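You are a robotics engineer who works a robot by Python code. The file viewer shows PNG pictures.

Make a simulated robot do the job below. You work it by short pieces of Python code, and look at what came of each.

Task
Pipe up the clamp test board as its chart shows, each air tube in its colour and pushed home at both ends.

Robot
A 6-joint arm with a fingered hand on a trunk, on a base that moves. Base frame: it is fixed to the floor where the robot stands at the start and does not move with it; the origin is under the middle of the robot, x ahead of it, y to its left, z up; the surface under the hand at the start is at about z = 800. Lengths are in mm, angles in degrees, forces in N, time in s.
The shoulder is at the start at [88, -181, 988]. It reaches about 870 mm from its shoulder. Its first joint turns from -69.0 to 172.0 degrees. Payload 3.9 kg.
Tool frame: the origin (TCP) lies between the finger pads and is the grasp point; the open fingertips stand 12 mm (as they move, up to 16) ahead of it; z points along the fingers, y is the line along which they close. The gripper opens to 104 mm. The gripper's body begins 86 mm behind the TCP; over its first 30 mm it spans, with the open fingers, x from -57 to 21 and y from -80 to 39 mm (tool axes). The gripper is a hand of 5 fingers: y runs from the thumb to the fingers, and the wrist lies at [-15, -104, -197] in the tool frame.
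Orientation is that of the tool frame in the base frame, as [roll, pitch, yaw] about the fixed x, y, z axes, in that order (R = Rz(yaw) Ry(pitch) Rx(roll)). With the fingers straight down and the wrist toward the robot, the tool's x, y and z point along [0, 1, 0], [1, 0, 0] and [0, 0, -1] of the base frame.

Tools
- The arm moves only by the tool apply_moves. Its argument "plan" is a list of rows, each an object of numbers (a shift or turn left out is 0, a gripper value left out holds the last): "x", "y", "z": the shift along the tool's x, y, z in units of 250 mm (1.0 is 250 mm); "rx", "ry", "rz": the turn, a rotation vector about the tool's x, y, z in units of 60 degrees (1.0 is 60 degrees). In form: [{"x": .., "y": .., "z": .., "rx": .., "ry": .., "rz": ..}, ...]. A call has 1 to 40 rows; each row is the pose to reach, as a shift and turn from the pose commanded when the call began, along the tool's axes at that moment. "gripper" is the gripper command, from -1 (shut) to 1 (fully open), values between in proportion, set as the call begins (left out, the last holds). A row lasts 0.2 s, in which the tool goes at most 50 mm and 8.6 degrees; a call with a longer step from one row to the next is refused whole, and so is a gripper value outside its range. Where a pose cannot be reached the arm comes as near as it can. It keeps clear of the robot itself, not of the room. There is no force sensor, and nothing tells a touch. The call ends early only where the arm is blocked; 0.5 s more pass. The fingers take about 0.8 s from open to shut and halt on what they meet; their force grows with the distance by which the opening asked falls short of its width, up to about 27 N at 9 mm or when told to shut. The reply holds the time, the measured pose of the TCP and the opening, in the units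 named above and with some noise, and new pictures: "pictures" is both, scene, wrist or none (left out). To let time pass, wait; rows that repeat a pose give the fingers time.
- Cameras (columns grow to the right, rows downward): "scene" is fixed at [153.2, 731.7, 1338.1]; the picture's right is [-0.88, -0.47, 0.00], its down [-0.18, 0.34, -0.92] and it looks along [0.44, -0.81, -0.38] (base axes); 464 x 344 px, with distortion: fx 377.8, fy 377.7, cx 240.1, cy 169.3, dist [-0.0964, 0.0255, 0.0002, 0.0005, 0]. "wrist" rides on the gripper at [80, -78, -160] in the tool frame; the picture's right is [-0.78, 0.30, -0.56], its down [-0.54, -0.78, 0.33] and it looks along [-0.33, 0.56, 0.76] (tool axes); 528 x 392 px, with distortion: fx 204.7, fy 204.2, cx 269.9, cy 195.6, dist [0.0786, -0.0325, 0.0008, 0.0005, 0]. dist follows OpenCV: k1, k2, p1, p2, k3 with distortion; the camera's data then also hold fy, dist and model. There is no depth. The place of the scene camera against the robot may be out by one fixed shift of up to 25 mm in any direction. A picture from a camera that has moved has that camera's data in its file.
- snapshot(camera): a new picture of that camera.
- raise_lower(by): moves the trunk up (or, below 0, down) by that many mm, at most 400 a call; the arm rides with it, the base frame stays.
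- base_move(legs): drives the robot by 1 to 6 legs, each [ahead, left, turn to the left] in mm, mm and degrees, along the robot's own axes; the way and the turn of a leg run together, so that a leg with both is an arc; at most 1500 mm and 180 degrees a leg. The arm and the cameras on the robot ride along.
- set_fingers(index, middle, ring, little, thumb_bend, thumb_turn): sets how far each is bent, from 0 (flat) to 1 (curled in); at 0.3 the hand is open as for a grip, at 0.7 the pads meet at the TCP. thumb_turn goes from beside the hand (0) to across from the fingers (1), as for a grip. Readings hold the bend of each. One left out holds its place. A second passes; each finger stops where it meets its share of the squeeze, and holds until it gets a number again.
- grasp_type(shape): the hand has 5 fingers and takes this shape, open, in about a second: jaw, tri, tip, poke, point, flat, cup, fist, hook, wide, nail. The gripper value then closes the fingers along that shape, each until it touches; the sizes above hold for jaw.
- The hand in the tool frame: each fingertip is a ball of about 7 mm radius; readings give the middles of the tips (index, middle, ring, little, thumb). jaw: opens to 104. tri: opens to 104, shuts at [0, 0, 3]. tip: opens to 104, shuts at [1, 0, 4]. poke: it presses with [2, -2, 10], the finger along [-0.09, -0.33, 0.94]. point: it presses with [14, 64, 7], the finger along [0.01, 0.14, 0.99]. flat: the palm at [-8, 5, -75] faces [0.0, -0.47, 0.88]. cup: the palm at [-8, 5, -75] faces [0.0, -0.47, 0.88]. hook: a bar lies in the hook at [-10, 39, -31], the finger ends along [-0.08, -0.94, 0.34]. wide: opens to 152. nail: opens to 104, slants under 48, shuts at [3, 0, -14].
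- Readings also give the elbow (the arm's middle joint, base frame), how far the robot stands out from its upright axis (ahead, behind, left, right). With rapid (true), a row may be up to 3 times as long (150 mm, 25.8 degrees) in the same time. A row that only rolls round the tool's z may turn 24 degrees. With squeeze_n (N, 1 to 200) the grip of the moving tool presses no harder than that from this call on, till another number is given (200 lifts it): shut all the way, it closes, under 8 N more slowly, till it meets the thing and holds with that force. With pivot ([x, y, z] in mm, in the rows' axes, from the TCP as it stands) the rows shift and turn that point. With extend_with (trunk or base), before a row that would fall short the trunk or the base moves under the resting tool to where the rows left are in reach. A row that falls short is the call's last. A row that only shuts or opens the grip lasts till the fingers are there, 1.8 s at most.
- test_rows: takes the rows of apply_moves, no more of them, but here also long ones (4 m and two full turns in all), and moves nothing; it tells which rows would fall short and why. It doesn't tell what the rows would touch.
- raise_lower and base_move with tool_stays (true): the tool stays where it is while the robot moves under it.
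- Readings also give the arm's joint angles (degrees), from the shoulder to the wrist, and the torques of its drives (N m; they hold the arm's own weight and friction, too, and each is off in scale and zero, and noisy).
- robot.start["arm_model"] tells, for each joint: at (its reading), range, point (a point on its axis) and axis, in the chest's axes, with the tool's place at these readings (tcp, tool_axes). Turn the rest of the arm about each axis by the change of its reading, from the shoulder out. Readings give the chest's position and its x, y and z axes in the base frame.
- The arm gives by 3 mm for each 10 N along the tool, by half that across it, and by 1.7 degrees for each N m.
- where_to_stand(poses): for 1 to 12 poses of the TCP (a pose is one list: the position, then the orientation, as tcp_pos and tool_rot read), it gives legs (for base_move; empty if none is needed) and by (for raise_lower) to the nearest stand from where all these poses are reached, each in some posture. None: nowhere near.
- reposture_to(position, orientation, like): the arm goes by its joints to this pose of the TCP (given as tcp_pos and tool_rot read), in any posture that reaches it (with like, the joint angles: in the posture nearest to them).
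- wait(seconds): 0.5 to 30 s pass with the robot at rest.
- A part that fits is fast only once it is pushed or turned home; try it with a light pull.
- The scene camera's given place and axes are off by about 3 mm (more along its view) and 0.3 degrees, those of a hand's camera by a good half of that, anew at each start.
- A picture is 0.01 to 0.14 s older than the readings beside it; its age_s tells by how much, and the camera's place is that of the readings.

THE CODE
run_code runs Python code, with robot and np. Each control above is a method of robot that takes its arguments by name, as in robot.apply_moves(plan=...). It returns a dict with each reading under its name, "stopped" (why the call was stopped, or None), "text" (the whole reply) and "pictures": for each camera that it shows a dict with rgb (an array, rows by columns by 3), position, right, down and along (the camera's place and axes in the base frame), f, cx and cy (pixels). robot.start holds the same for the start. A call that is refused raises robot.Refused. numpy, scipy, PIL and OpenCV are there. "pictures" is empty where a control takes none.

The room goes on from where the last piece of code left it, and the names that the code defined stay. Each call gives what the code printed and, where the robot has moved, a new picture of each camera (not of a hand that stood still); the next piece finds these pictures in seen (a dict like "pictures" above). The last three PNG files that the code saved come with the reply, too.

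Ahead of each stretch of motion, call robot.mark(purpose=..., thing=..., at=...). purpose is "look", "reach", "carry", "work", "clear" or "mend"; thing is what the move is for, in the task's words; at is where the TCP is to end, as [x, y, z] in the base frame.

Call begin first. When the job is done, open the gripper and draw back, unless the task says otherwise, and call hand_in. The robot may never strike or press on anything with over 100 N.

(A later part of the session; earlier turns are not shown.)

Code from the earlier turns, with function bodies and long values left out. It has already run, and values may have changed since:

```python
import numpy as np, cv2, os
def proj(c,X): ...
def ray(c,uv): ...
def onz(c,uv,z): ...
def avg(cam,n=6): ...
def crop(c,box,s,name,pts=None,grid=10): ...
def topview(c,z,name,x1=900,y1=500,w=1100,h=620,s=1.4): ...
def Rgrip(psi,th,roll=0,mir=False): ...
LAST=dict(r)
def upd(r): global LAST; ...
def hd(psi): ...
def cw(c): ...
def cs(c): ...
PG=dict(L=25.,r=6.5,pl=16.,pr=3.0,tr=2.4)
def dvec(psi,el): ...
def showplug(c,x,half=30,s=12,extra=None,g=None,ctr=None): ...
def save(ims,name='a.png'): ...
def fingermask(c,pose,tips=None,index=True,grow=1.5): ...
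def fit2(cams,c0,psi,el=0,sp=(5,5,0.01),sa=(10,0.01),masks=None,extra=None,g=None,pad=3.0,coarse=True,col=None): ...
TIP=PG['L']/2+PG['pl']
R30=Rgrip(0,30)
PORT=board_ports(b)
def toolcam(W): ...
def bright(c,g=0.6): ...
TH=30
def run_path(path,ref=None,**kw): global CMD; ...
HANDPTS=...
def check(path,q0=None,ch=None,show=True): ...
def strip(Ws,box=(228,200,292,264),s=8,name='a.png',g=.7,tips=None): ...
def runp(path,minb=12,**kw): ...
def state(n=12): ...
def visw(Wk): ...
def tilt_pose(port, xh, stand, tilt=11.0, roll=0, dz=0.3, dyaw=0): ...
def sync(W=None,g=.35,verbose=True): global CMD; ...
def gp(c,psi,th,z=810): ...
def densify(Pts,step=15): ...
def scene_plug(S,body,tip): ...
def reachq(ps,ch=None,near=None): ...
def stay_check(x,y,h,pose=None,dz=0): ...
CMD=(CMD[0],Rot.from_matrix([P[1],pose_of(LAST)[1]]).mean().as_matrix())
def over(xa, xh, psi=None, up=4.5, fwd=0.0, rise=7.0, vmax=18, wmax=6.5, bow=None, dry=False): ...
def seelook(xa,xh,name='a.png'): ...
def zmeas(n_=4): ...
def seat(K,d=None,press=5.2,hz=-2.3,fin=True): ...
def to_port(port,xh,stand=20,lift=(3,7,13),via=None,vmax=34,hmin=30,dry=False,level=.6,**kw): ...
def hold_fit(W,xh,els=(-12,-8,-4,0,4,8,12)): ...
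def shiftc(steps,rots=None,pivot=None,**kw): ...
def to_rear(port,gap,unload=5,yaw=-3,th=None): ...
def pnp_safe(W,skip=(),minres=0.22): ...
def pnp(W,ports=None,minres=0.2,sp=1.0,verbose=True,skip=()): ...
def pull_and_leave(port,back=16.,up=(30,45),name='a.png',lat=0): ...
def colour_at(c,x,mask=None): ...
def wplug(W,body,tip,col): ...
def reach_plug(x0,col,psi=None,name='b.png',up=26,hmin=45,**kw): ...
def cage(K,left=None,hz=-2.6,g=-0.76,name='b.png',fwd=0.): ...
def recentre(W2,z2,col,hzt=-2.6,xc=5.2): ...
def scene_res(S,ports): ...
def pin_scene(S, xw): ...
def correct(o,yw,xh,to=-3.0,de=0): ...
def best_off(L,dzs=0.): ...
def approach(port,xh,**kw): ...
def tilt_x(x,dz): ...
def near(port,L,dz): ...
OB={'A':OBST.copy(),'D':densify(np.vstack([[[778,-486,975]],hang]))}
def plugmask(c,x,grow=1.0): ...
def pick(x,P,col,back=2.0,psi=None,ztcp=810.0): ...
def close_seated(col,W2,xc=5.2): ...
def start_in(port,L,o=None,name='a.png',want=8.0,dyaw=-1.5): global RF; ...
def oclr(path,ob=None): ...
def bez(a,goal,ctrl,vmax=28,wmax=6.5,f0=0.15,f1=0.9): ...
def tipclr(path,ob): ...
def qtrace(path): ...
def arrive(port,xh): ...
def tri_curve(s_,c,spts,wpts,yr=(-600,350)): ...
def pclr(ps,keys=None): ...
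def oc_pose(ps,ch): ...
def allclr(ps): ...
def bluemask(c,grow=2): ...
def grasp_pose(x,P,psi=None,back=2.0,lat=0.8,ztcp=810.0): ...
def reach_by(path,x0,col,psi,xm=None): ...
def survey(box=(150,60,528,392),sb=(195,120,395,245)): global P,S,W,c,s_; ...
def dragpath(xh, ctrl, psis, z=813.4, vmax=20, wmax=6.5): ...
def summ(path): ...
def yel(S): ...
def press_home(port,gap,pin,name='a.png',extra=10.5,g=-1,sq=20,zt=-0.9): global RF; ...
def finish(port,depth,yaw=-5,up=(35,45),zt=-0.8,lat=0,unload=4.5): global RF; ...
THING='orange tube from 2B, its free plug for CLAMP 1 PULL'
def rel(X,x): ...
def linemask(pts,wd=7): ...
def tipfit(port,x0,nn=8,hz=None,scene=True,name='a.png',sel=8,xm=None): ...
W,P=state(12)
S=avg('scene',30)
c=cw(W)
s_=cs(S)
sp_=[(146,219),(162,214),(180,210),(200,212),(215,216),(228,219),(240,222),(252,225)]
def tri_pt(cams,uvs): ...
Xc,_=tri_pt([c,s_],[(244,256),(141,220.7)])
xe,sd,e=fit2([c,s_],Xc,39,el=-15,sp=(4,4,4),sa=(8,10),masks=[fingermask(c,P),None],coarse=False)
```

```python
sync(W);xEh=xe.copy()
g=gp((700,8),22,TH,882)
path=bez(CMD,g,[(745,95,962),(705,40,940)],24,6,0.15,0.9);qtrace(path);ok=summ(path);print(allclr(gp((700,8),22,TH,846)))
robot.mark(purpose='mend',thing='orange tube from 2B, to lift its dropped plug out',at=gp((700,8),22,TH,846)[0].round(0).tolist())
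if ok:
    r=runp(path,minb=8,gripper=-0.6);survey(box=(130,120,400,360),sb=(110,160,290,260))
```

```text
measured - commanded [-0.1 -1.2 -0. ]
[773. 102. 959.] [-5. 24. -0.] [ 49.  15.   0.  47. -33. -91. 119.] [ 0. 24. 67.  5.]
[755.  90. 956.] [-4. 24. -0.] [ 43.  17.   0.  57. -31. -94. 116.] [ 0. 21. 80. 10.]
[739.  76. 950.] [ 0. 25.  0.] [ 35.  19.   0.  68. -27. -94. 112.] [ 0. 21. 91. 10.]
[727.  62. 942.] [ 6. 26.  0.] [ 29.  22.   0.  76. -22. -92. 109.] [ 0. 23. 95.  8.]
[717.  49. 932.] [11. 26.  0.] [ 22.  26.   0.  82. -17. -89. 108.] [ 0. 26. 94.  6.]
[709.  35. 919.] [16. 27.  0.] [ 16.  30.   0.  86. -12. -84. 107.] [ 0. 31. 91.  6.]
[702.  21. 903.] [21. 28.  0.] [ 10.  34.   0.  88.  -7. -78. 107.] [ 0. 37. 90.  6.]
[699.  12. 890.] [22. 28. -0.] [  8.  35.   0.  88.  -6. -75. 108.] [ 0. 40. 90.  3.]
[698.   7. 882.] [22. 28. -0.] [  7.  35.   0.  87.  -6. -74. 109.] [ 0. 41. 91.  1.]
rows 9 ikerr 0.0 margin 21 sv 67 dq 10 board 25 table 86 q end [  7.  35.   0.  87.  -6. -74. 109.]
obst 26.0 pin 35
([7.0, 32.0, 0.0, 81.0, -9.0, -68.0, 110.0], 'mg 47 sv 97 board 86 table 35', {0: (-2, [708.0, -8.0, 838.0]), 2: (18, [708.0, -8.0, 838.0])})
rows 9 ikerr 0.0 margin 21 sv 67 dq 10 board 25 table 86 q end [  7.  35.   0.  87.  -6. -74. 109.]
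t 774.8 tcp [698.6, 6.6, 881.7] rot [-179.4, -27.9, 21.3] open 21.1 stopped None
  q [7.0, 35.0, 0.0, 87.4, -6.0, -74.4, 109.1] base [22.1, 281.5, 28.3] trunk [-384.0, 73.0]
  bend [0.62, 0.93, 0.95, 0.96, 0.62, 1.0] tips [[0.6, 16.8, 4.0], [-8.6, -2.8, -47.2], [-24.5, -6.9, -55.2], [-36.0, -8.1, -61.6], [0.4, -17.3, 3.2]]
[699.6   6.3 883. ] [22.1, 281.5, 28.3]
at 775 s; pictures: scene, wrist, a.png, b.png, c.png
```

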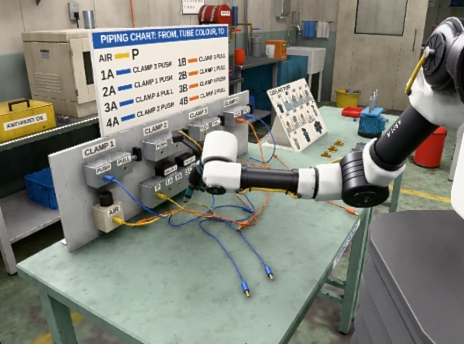

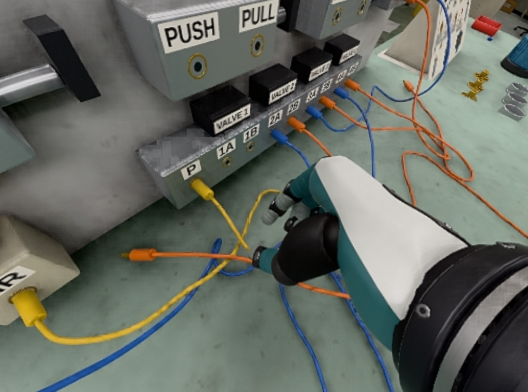

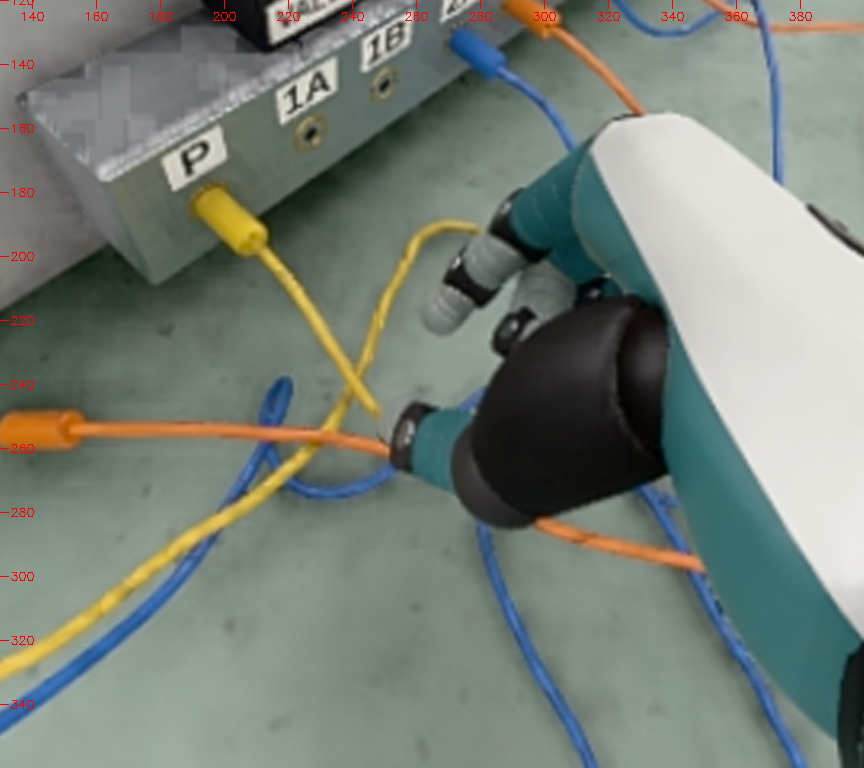

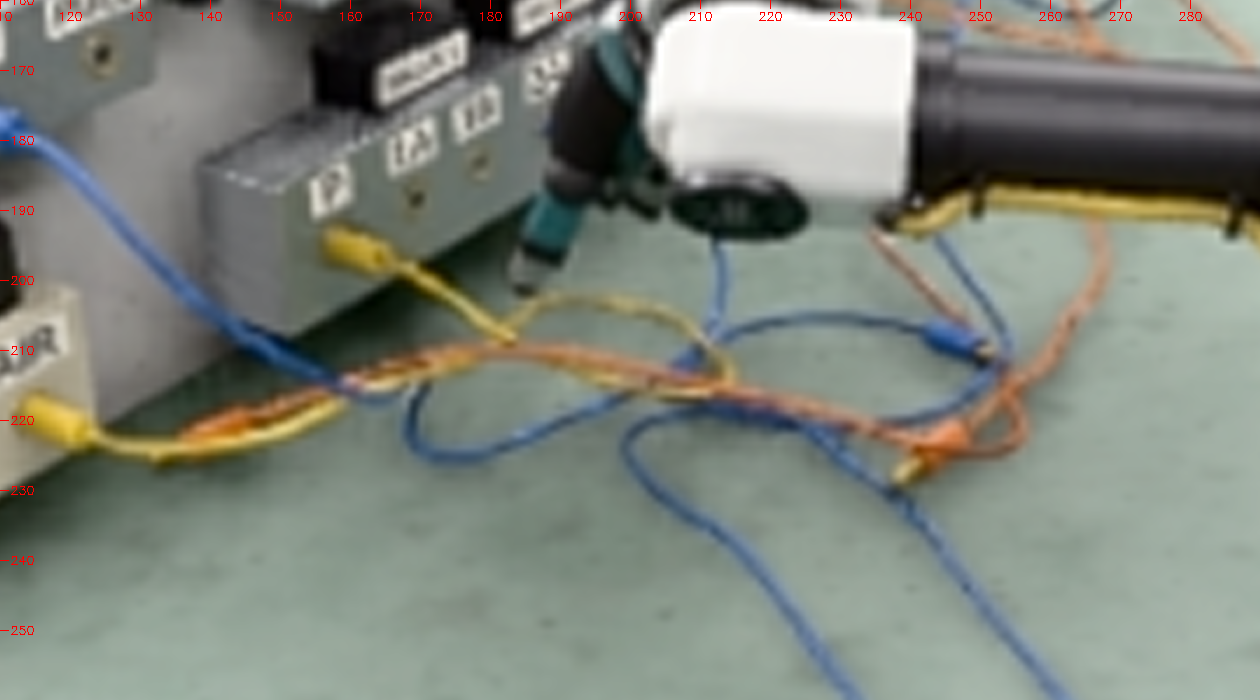

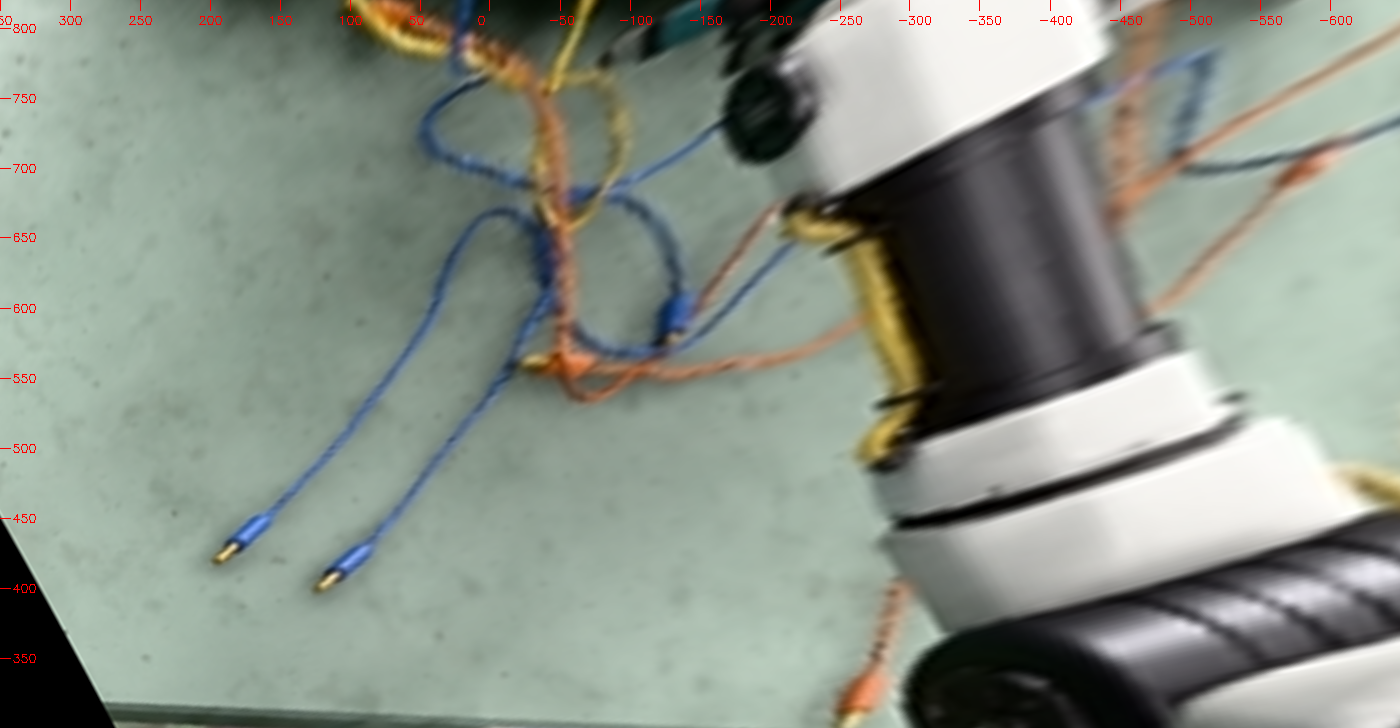

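```python
wE=[(152,254),(180,254),(210,255),(230,256.5),(250,260),(275,272),(298,283.5),(320,290),(350,297)]
Et2=tri_curve(s_,c,[(147,218.7),(154,216.5),(162,214),(170,211.7),(178,210),(186,210),(194,211),(202,212.8),(210,214.8),(218,217),(228,219.5)],wE,yr=(-100,200));print(Et2.round(1))
wY=[(212,199),(222,212),(232,228),(241,241),(248,249),(262,262)]
print(tri_curve(s_,c,[(166,197.5),(171,200.5),(176,204),(181,207.3),(184,209.5)],wY,yr=(-100,200)).round(1))
wY2=[(130,329),(160,312),(190,289),(215,272),(232,255),(242,238),(248,220),(255,202),(264,192),(279,191)]
print(tri_curve(s_,c,[(132,224.5),(142,223),(150,221),(158,217.5),(166,214.5),(174,212),(183,206.5),(187,203),(192,202.5)],wY2,yr=(-100,200)).round(1))
xe,sd,e=fit2([c,s_],xEh[:3],xEh[3],el=xEh[4],sp=(4,4,4),sa=(8,10),masks=[fingermask(c,P),None],coarse=False);print(xe,sd,e)
```

```text
[[781.   81.  823.2   0.5]
 [765.6  70.  828.8   0.5]
 [747.6  58.  835.4   0.2]
 [729.7  46.  841.4   0.3]
 [711.3  35.  846.2   0.3]
 [692.5  25.  846.5   0.3]
 [671.1  19.  846.3   0.5]
 [650.7  12.  843.1   0.4]
 [632.4   2.  837.1   0.4]
 [614.7  -9.  829.9   0.4]
 [592.4 -23.  821.5   0.4]]
[[773.8   6.  855.    0.4]
 [752.6  11.  853.3   0.4]
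 [732.   16.  850.1   0.4]
 [714.1  18.  845.6   0.4]
 [704.5  18.  841.5   0.2]]
[[776.2 141.  837.8  46. ]
 [748.  134.  846.8  18.8]
 [730.1 124.  852.6   0.3]
 [722.7 102.  853.7   0.4]
 [719.2  75.  850.    0.4]
 [715.4  47.  844.9   0.1]
 [743.1 -28.  819.    0.1]
 [753.3 -61.  812.6   0.3]
 [748.4 -79.  807.3   0.1]]
[795.9  91.1 813.7  34.3 -23.3] [0.2 0.1 0.4 0.3 0.7] 9.783581732800412
at 775 s; pictures: none, as the robot has not moved
```

```python
wA=[(45,390),(90,368),(130,346),(165,321),(190,297),(205,275),(213,258),(215,243),(219,239)]
At=tri_curve(s_,c,[(125,190),(131,197),(138,204),(145,209.5),(152,213),(158,215.5),(163,217.3),(167,216.3)],wA,yr=(-100,220));print(At.round(1))
print(tri_pt([c,s_],[(218,239),(170,214.5)]))
OB['Y']=densify([PORT['P'],(774,6,855),(752,11,853),(732,16,850),(714,18,845),(680,14,836),(650,0,828),(655,-45,815),(700,-85,806),(748,-79,807),(753,-61,812),(743,-28,819),(722,20,835),(715,47,845),(719,75,850),(723,102,854),(730,124,853),(755,155,854),(785,163,855),PORT['AIR']],10)
OB['A']=densify(np.vstack([OB['A'][:8],At[2:,:3]]),10)
OB['E']=densify([PORT['2B'],(767,-177,855),(720,-180,845),(660,-165,822),(600,-135,806)],10)
OB['C']=densify([PORT['4A'],(760,-313,854),(725,-306,845),(686,-270,832),(645,-210,815),(590,-160,806)],10)
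OBST=np.vstack(list(OB.values()))
for pt in [(748,58,835.4),(757,64,832),(765.6,70,828.8)]:
    for h in (15,25,33):
        g=gp(pt,h,TH,pt[2]+3.5);print(pt,h,allclr(g))
print(HANDPTS.round(0).tolist(),PG)
```

```text
[[768.  157.  942.5 120.2]
 [743.7 164.  933.1  70.4]
 [730.9 157.  914.9  24.2]
 [720.2 147.  898.4   0.5]
 [716.  129.  881.4   0.9]
 [713.9 111.  866.3   0.5]
 [715.1  92.  851.4   0.2]
 [720.6  70.  841.9   0.3]]
(array([746.9,  26.8, 818.9]), [array([0.1, 0.1]), array([-0.1, -0. ])])
(748, 58, 835.4) 15 ([24.0, 22.0, 0.0, 61.0, -23.0, -67.0, 113.0], 'mg 45 sv 88 board 44 table 28', {1: (15, [721.0, 70.0, 842.0]), 2: (4, [746.0, 13.0, 852.0]), 3: (14, [746.0, 13.0, 852.0]), 5: (8, [736.0, 15.0, 851.0]), 6: (5, [717.0, 18.0, 846.0]), 7: (14, [698.0, 16.0, 841.0]), 9: (2, [722.0, 94.0, 853.0]), 10: (15, [715.0, 119.0, 873.0])})
(748, 58, 835.4) 25 ([21.0, 24.0, 0.0, 66.0, -16.0, -62.0, 104.0], 'mg 47 sv 91 board 39 table 28', {1: (12, [721.0, 70.0, 842.0]), 2: (6, [755.0, 10.0, 853.0]), 3: (13, [755.0, 10.0, 853.0]), 5: (6, [736.0, 15.0, 851.0]), 6: (3, [727.0, 17.0, 849.0]), 7: (10, [708.0, 17.0, 843.0]), 9: (0, [722.0, 94.0, 853.0])})
(748, 58, 835.4) 33 ([18.0, 27.0, 0.0, 69.0, -10.0, -58.0, 96.0], 'mg 50 sv 91 board 33 table 28', {1: (9, [721.0, 70.0, 842.0]), 2: (9, [755.0, 10.0, 853.0]), 3: (13, [765.0, 8.0, 854.0]), 5: (6, [746.0, 13.0, 852.0]), 6: (1, [727.0, 17.0, 849.0]), 7: (10, [708.0, 17.0, 843.0]), 9: (-2, [720.0, 84.0, 851.0])})
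(757, 64, 832) 15 ([27.0, 21.0, 0.0, 57.0, -24.0, -66.0, 113.0], 'mg 44 sv 83 board 36 table 24', {2: (12, [755.0, 10.0, 853.0]), 3: (11, [755.0, 10.0, 853.0]), 5: (9, [736.0, 15.0, 851.0]), 6: (5, [727.0, 17.0, 849.0]), 7: (12, [708.0, 17.0, 843.0]), 9: (8, [723.0, 103.0, 854.0]), 10: (9, [715.0, 119.0, 873.0])})
(757, 64, 832) 25 ([23.0, 23.0, 0.0, 62.0, -17.0, -60.0, 104.0], 'mg 46 sv 88 board 30 table 24', {2: (15, [755.0, 10.0, 853.0]), 3: (12, [765.0, 8.0, 854.0]), 5: (8, [746.0, 13.0, 852.0]), 6: (0, [727.0, 17.0, 849.0]), 7: (6, [717.0, 18.0, 846.0]), 9: (4, [722.0, 94.0, 853.0]), 10: (13, [715.0, 119.0, 873.0])})
(757, 64, 832) 33 ([21.0, 26.0, 0.0, 65.0, -11.0, -56.0, 96.0], 'mg 49 sv 89 board 25 table 24', {1: (20, [721.0, 70.0, 842.0]), 2: (17, [765.0, 8.0, 854.0]), 3: (13, [765.0, 8.0, 854.0]), 5: (8, [746.0, 13.0, 852.0]), 6: (-3, [736.0, 15.0, 851.0]), 7: (3, [717.0, 18.0, 846.0]), 9: (1, [722.0, 94.0, 853.0]), 10: (17, [714.0, 111.0, 867.0])})
(765.6, 70, 828.8) 15 ([30.0, 20.0, 0.0, 53.0, -25.0, -64.0, 114.0], 'mg 43 sv 78 board 27 table 21', {3: (13, [765.0, 8.0, 854.0]), 5: (15, [746.0, 13.0, 852.0]), 6: (7, [718.0, 37.0, 841.0]), 7: (4, [715.0, 46.0, 844.0]), 9: (15, [726.0, 113.0, 854.0]), 10: (8, [716.0, 126.0, 879.0])})
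(765.6, 70, 828.8) 25 ([26.0, 22.0, 0.0, 58.0, -19.0, -59.0, 104.0], 'mg 45 sv 84 board 22 table 21', {3: (14, [765.0, 8.0, 854.0]), 5: (14, [746.0, 13.0, 852.0]), 6: (5, [736.0, 15.0, 851.0]), 7: (5, [717.0, 18.0, 846.0]), 9: (11, [723.0, 103.0, 854.0]), 10: (8, [715.0, 119.0, 873.0])})
(765.6, 70, 828.8) 33 ([23.0, 25.0, 0.0, 61.0, -13.0, -55.0, 96.0], 'mg 48 sv 86 board 16 table 21', {3: (16, [775.0, 6.0, 855.0]), 5: (13, [755.0, 10.0, 853.0]), 6: (3, [736.0, 15.0, 851.0]), 7: (0, [727.0, 17.0, 849.0]), 9: (8, [723.0, 103.0, 854.0]), 10: (11, [715.0, 119.0, 873.0])})
[[0.0, 20.0, 4.0, 8.0], [0.0, -20.0, 3.0, 8.0], [3.0, 33.0, -13.0, 9.0], [8.0, 42.0, -38.0, 11.0], [12.0, 20.0, -85.0, 13.0], [-9.0, 28.0, -33.0, 10.0], [-27.0, 25.0, -36.0, 10.0], [-41.0, 17.0, -47.0, 10.0], [-45.0, 10.0, -90.0, 14.0], [5.0, -36.0, -20.0, 10.0], [8.0, -50.0, -60.0, 15.0], [8.0, -45.0, -105.0, 18.0], [-15.0, -50.0, -130.0, 42.0], [80.0, -78.0, -160.0, 20.0], [-15.0, -104.0, -197.0, 55.0]] {'L': 25.0, 'r': 6.35, 'pl': 16.4, 'pr': 2.9, 'tr': 2.4}
at 775 s; pictures: none, as the robot has not moved
```

```python
sync(W)
pt=np.array([757,64,832.]);g=gp(pt,22,TH,835.5);g1=(g[0]+[0,0,14],g[1])
path=bez(CMD,g1,[(735,45,890),(755,62,882)],18,6);ok=summ(path)
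r=runp(path,minb=8)
W,P=state(8);c=cw(W);S=avg('scene',16);s_=cs(S);sync(W)
crop(bright(c,.8),(180,180,320,290),8,'a.png',proj(c,Et2[:,:3]),10)
crop(bright(s_,.85),(120,180,200,240),14,'b.png',proj(s_,np.vstack([Et2[:4,:3],P[0]+np.array(LAST['fingertips'])[[0,4]]@P[1].T])),10);print(P[0])
```

```text
measured - commanded [ 1.4 -0.6 -0.1]
rows 7 ikerr 0.0 margin 41 sv 90 dq 5 board 32 table 54 q end [ 24.  23.   0.  64. -18. -65. 105.]
obst 13.0 pin 32
rows 7 ikerr 0.0 margin 41 sv 90 dq 5 board 32 table 54 q end [ 24.  23.   0.  64. -18. -65. 105.]
t 777.0 tcp [755.3, 63.1, 850.9] rot [-179.7, -27.9, 21.5] open 21.1 stopped None
  q [23.5, 23.3, 0.0, 65.1, -18.1, -65.7, 105.6] base [22.1, 281.5, 28.3] trunk [-384.0, 73.0]
  bend [0.62, 0.93, 0.95, 0.96, 0.62, 1.0] tips [[0.6, 16.8, 4.0], [-8.6, -2.8, -47.2], [-24.5, -6.9, -55.2], [-36.0, -8.1, -61.6], [0.4, -17.3, 3.2]]
measured - commanded [ 0.8 -0.7  0.6]
[755.9  61.7 850.2]
at 777 s; pictures: scene, wrist, a.png, b.png
```

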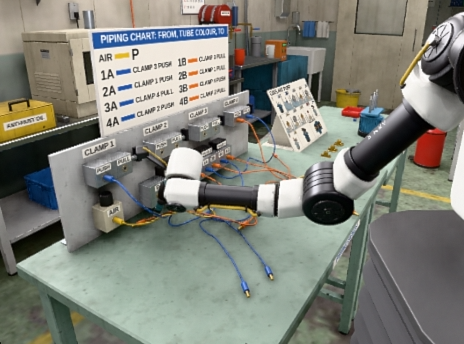

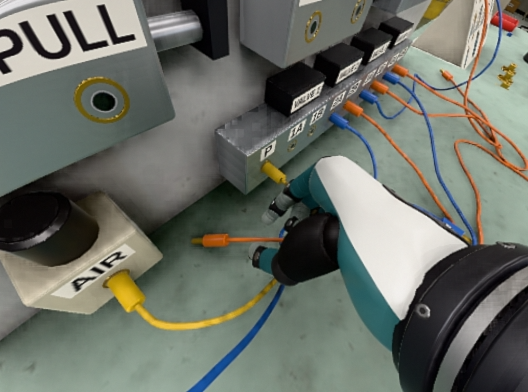

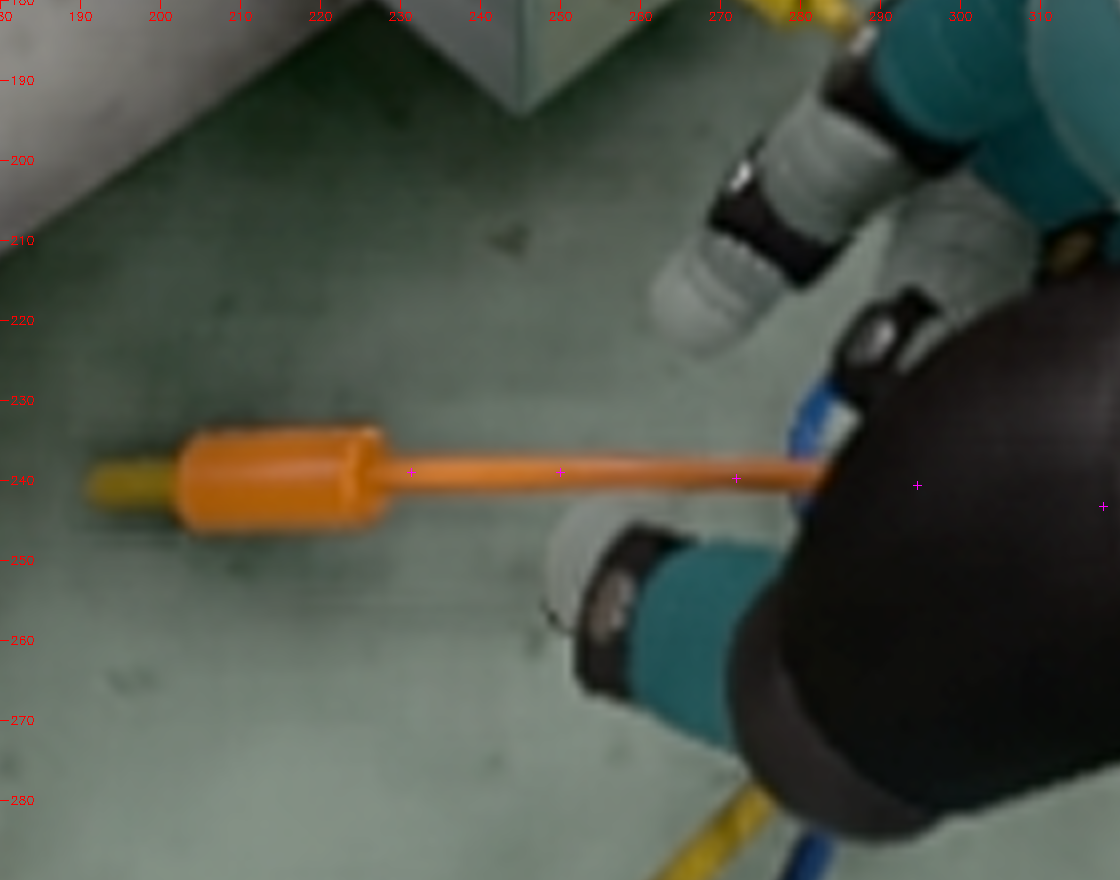

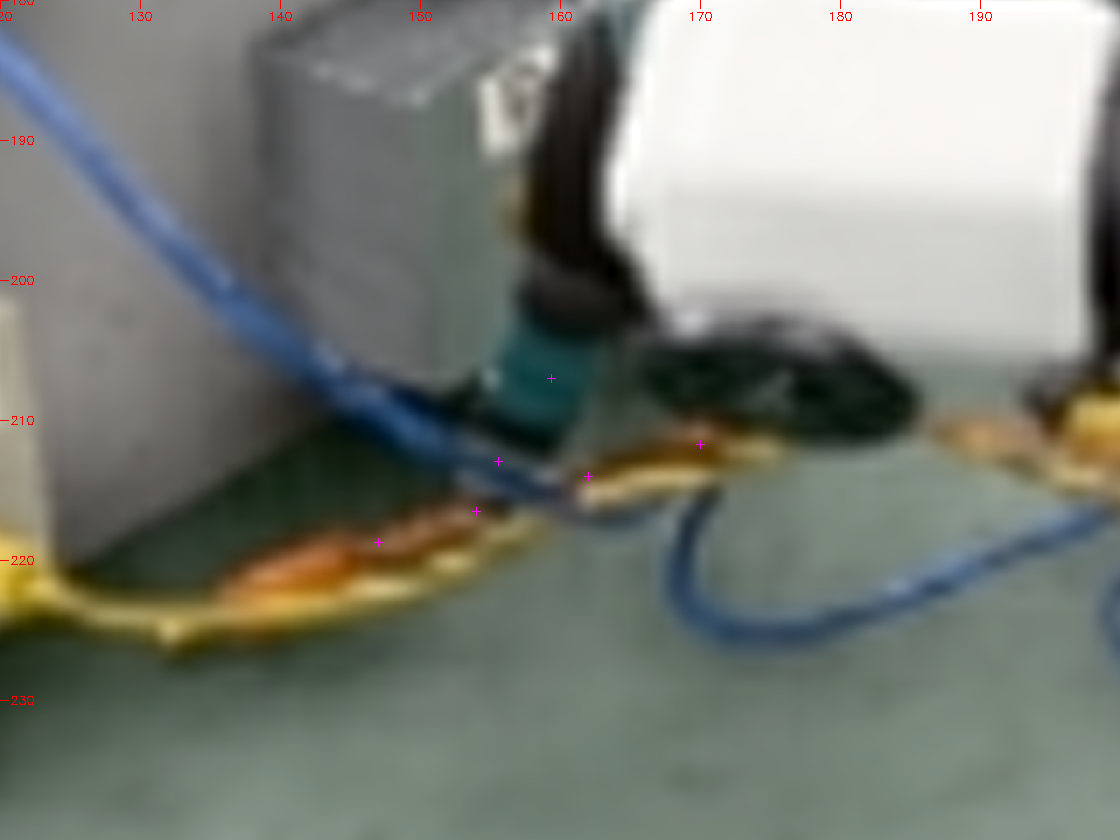

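```python
W,P=state(20);c=cw(W);S=avg('scene',40);s_=cs(S)
ym=linemask([(122,223.5),(132,224.7),(142,223.3),(150,221),(158,217.5)],2)
ex=lambda x:[(x[2]+(TIP-2.9)*np.sin(np.radians(x[4]))-802.9)/.4]
for kw in (dict(),dict(extra=ex)):
    xe,sd,e=fit2([c,s_],[795,91,814],34,el=-22,sp=(4,4,4),sa=(8,10),masks=[fingermask(c,P),ym],coarse=False,**kw);print(xe,sd,e,xe[:3]+(TIP-2.9)*dvec(xe[3],xe[4]))
xw1,sd,e=fit2([c],[795,91,814],34,el=-22,sp=(4,4,4),sa=(8,10),masks=[fingermask(c,P)],coarse=False,extra=ex);print(xw1,sd,e)
save([showplug(bright(c,.8),xe,26,13),showplug(bright(s_,.8),xe,16,21)],'a.png')
for h in (22,28,34):
    print(h,allclr(gp(xe[:3]-2*dvec(xe[3],xe[4]),h,TH,xe[2]+4.5)))
for th in (28,36,44):
    x_=np.array([3.5,1,-3.5,0,28.-th]);print(th,[reachq(tilt_pose('C1PULL',x_,s,tilt=0),near=LAST['joint angles']) for s in (20,-9)])
```

```text
[795.3  90.2 813.6  34.4 -23.7] [0.2 0.1 0.5 0.6 1.1] 5.5936418840033735 [815.  103.6 803.1]
[795.4  90.2 813.5  34.3 -24. ] [0.2 0.1 0.4 0.5 0.9] 5.598704581705716 [815.  103.5 802.9]
[795.7  89.8 812.3  35.3 -21.8] [0.3 0.2 0.8 0.8 1.6] 4.9825435872532555
22 ([36.0, 19.0, 0.0, 39.0, -27.0, -52.0, 111.0], 'mg 37 sv 58 board -4 table 7', {7: (19, [716.0, 55.0, 846.0]), 8: (17, [716.0, 55.0, 846.0]), 10: (12, [741.0, 138.0, 853.0]), 12: (8, [719.0, 141.0, 892.0]), 13: (12, [764.0, 172.0, 969.0])})
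28 ([34.0, 20.0, 0.0, 43.0, -23.0, -49.0, 103.0], 'mg 41 sv 64 board -7 table 7', {8: (20, [715.0, 46.0, 844.0]), 10: (13, [735.0, 130.0, 853.0]), 12: (14, [717.0, 134.0, 886.0]), 13: (16, [756.0, 170.0, 965.0])})
34 ([32.0, 22.0, 0.0, 46.0, -17.0, -47.0, 96.0], 'mg 44 sv 68 board -11 table 7', {8: (19, [736.0, 15.0, 851.0]), 10: (13, [735.0, 130.0, 853.0]), 13: (20, [756.0, 170.0, 965.0])})
28 [([42.0, 15.0, 0.0, 61.0, -34.0, -94.0, 116.0], 'mg 21 sv 87 board 42'), ([49.0, 15.0, 0.0, 50.0, -34.0, -88.0, 118.0], 'mg 27 sv 71 board 13')]
36 [([37.0, 14.0, 0.0, 67.0, -36.0, -89.0, 122.0], 'mg 26 sv 93 board 42'), ([43.0, 15.0, 0.0, 57.0, -37.0, -85.0, 123.0], 'mg 30 sv 82 board 13')]
44 [([32.0, 14.0, 0.0, 71.0, -40.0, -84.0, 128.0], 'mg 31 sv 95 board 42'), ([38.0, 14.0, 0.0, 61.0, -40.0, -80.0, 130.0], 'mg 35 sv 87 board 13')]
at 777 s; pictures: a.png
```

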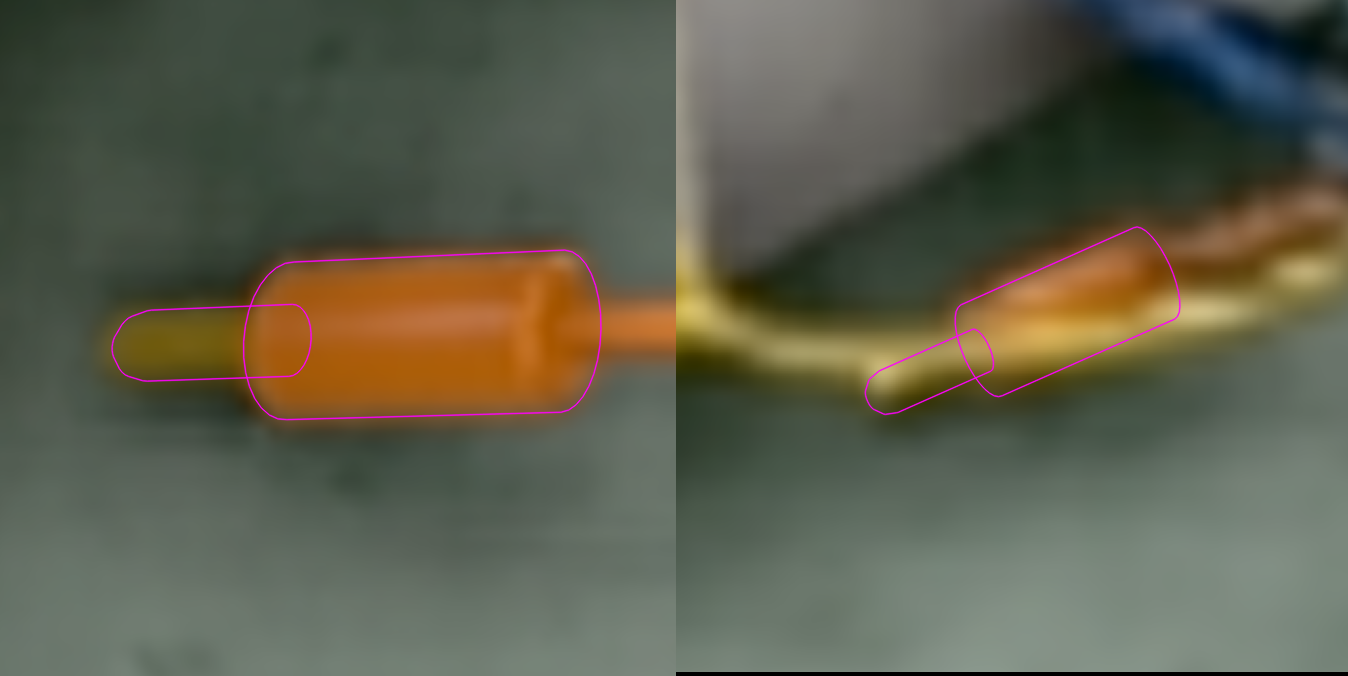

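```python
TIPS=np.array([1.1,0,3.7])
def deep_pose(x,psi,th=None,back=2.0,up=0.5,lat=0.3,P=None):
    R=Rgrip(psi,TH if th is None else th);d=dvec(x[3],x[4]);nv=np.cross(d,hd(x[3]+90));p=x[:3]-back*d+up*nv-lat*hd(psi+90)-R@TIPS
    if P is not None:p=p+0.6*(CMD[0]-P[0])
    return p,R
g=deep_pose(xe,30,P=P);g1=(g[0]+[0,0,13]-4*hd(30),g[1]);print(g[0],allclr(g))
print('manifold corner',onz(c,[(245,195)],822),onz(c,[(245,195)],828),tri_pt([c,s_],[(245,195),(150.5,207.5)]))
path=bez(CMD,g1,[(772,75,846)],12,4);summ(path)
robot.mark(purpose='reach',thing=THING,at=g[0].round(0).tolist())
r=run_path(path,gripper=-0.56)
W,P=state(12);c=cw(W);sync(W)
xe2,sd,e=fit2([c,s_],xe[:3],xe[3],el=xe[4],sp=(4,4,4),sa=(8,10),masks=[fingermask(c,P),ym],coarse=False,extra=ex);print(xe2,sd,e)
save([showplug(bright(c,.8),xe2,60,8)],'a.png')
```

```text
[791.3  88.3 817.5] ([33.0, 21.0, 0.0, 44.0, -21.0, -48.0, 101.0], 'mg 42 sv 66 board -9 table 6', {8: (20, [715.0, 46.0, 844.0]), 10: (11, [735.0, 130.0, 853.0]), 12: (16, [717.0, 134.0, 886.0]), 13: (16, [756.0, 170.0, 965.0])})
manifold corner [[808.4  31.6 822. ]] [[805.9  34.5 828. ]] (array([805.9,  35.8, 829.3]), [array([-0.8,  0. ]), array([ 0.3, -0.1])])
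rows 6 ikerr 0.0 margin 44 sv 74 dq 3 board -5 table 34 q end [ 31.  21.   0.  49. -19. -52.  99.]
obst 13.0 pin 67
measured - commanded [-1.3 -1.   0.2]
[794.5  90.6 814.   33.8 -24.9] [0.1 0.2 0.4 0.6 0.9] 7.004414283798989
at 779 s; pictures: scene, wrist, a.png
```

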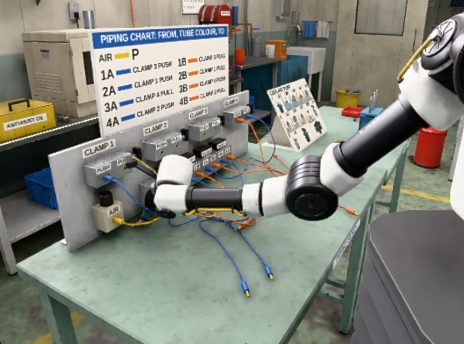

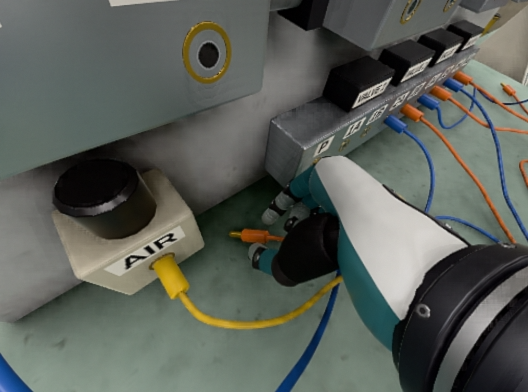

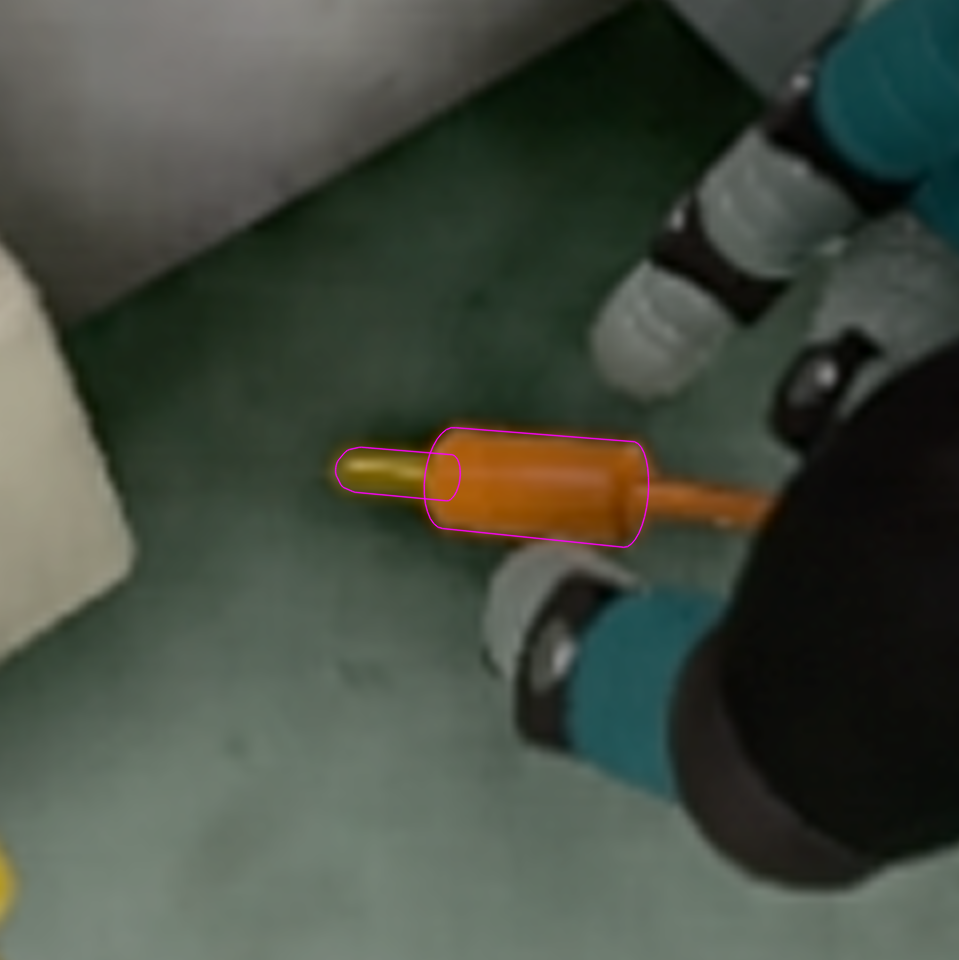

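```python
xm_=(xe+xe2)/2;g=deep_pose(xm_,31,P=P);a=CMD
path=[(a[0]+(g[0]-a[0])*np.array([f1,f1,f2]),g[1]) for f1,f2 in ((.6,.35),(1,.75),(1,1))];check(path)
r=run_path(path);W0,P0=state(6)
r=upd(robot.apply_moves(plan=[dict(x=0)]*5,gripper=-1,squeeze_n=9))
W,P=state(10);ct=toolcam(W);m=fingermask(ct,(np.zeros(3),R30),None,grow=1.0)
xin=R30@P[1].T@(xm_[:3]-(P[0]+np.array(r['tcp_pos']))/2);print('expected in hand',xin,r['tcp_pos'],P[0],r['fingertips'][0],r['fingertips'][4],visw(W))
xh,sd,e=fit2([ct],xin,2,-24,sp=(4,3,.1),sa=(8,2),masks=[m]);print(xh,sd,e)
save([showplug(bright(ct,.7),xh,34,12)],'a.png');strip([W0,W],box=(222,204,286,264),s=8,name='b.png',g=.6)
```

```text
rows 3 ikerr 0.0 margin 42 sv 67 dq 4 board -10 table 22 q end [ 33.  21.   0.  44. -20. -48. 100.]
expected in hand [ 3.6  0.8 -3.7] [791.7, 87.8, 817.3] [792.9  87.8 817.7] [2.3, 7.9, 4.0] [0.2, -13.0, 3.3] [261.5 230.4 236.6   6.2]
[  4.3   4.7  -3.8   3.4 -19.9] [0.1 0.1 0.1 0.7 1.2] 10.054018132601476
at 782 s; pictures: scene, wrist, a.png, b.png
```

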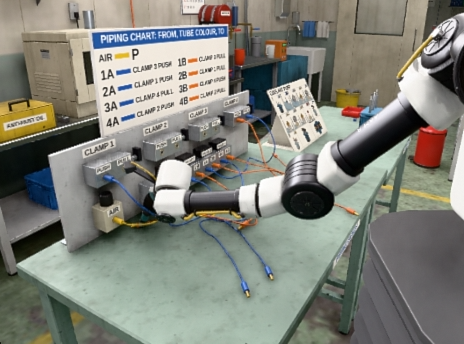

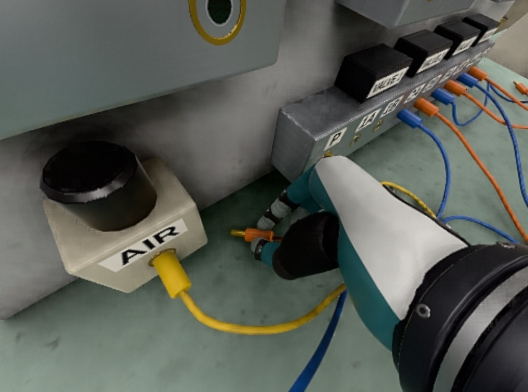

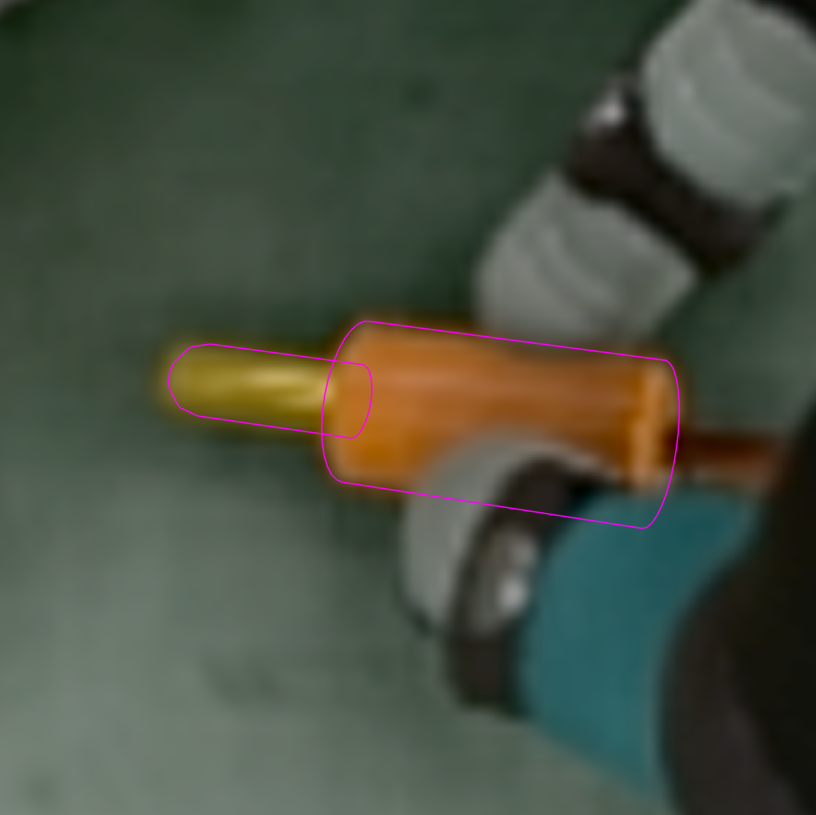

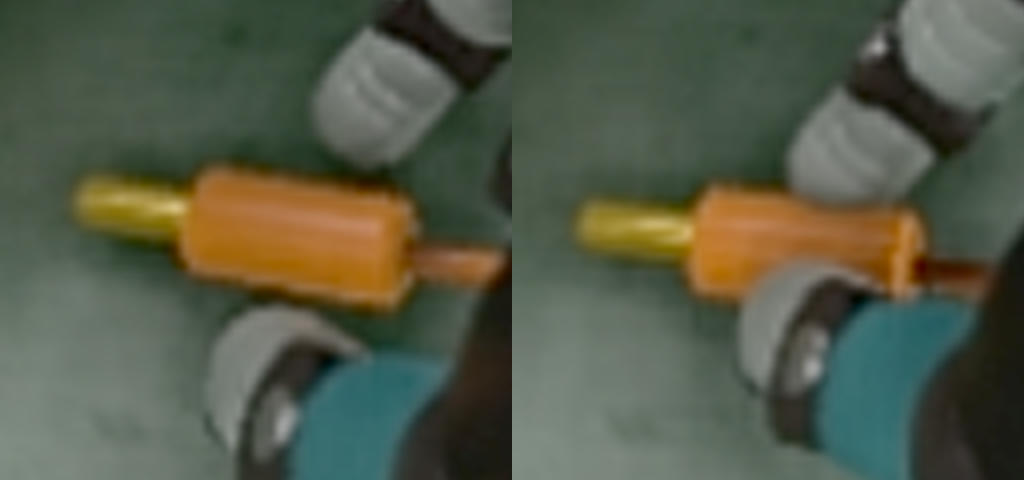

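```python
p0,R=CMD;dl=1.2*hd(121)-0.3*hd(31)
robot.mark(purpose='work',thing='seat the plug deeper in the pinch',at=(p0+dl+[0,0,-2.6]).round(0).tolist())
r=run_path([(p0,R),(p0+dl*.5,R),(p0+dl+[0,0,-1.3],R),(p0+dl+[0,0,-2.6],R)],gripper=-0.68)
W0,P0=state(8);ct=toolcam(W0);m=fingermask(ct,(np.zeros(3),R30),None,grow=1.0)
x0_,sd,e=fit2([ct],[3.6,0,-1.5],2,-24,sp=(4,3,.1),sa=(8,4),masks=[m]);print(x0_,e,r['tcp_pos'],P0[0],r['fingertips'][0],r['fingertips'][4])
strip([W,W0],box=(222,204,286,264),s=8,name='b.png',g=.6)
```

```text
[  3.9   2.1  -1.5   3.2 -18.6] 6.802014126227028 [791.3, 88.9, 815.8] [791.7  87.5 815.4] [0.6, 16.5, 3.5] [0.2, -17.4, 3.3]
at 783 s; pictures: scene, wrist, b.png
```

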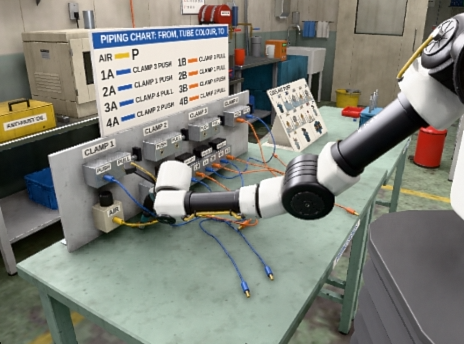

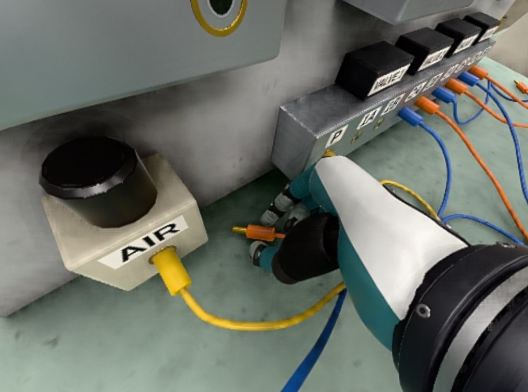

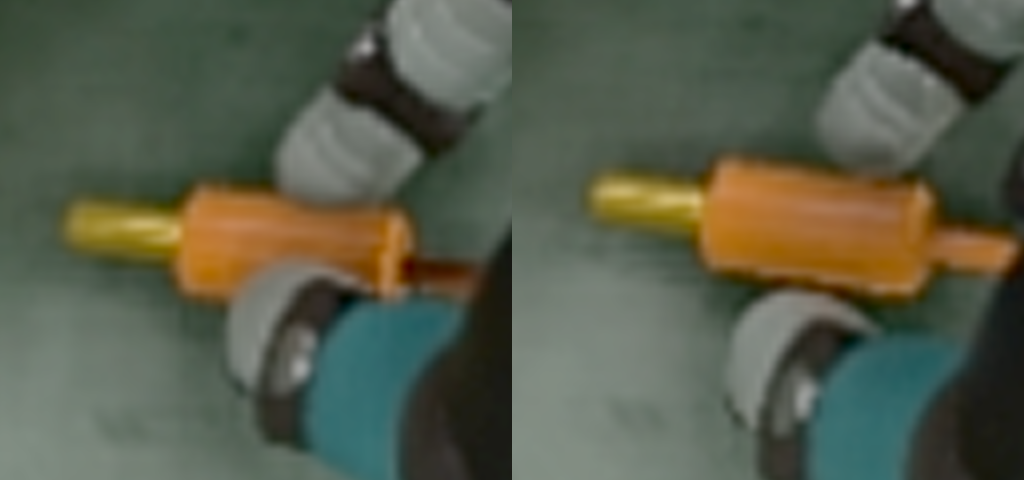

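```python
p0,R=CMD
r=run_path([(p0+[0,0,-1.6],R)])
r=upd(robot.apply_moves(plan=[dict(x=0)]*4,gripper=-1,squeeze_n=9))
W,P=state(10);ct=toolcam(W);m=fingermask(ct,(np.zeros(3),R30),None,grow=1.0)
print(r['tcp_pos'],P[0],r['fingertips'][0],r['fingertips'][4],visw(W))
for hz in (-4.5,-3,-1.5):
    xh,sd,e=fit2([ct],[3.9,1,hz],2,-18,sp=(4,3,.1),sa=(8,4),masks=[m]);print(xh,e,'tip z',(P[0][2]+r['tcp_pos'][2])/2+xh[2]+26*np.sin(np.radians(xh[4])))
strip([W0,W],box=(222,204,286,264),s=8,name='b.png',g=.6)
```

```text
[790.9, 89.8, 814.7] [791.1  88.8 813.2] [1.6, 9.3, 3.5] [-0.2, -12.1, 2.5] [263.  228.7 236.6   7.9]
[  3.7   2.6  -4.5   3.2 -12.2] 7.640301656533219 tip z 803.9345724453397
[  3.5   3.2  -3.    3.1 -12.3] 7.932869640408416 tip z 805.4062062801257
[  3.4   3.8  -1.5   2.9 -12.4] 8.186406665318325 tip z 806.840414394315
at 786 s; pictures: scene, wrist, b.png
```

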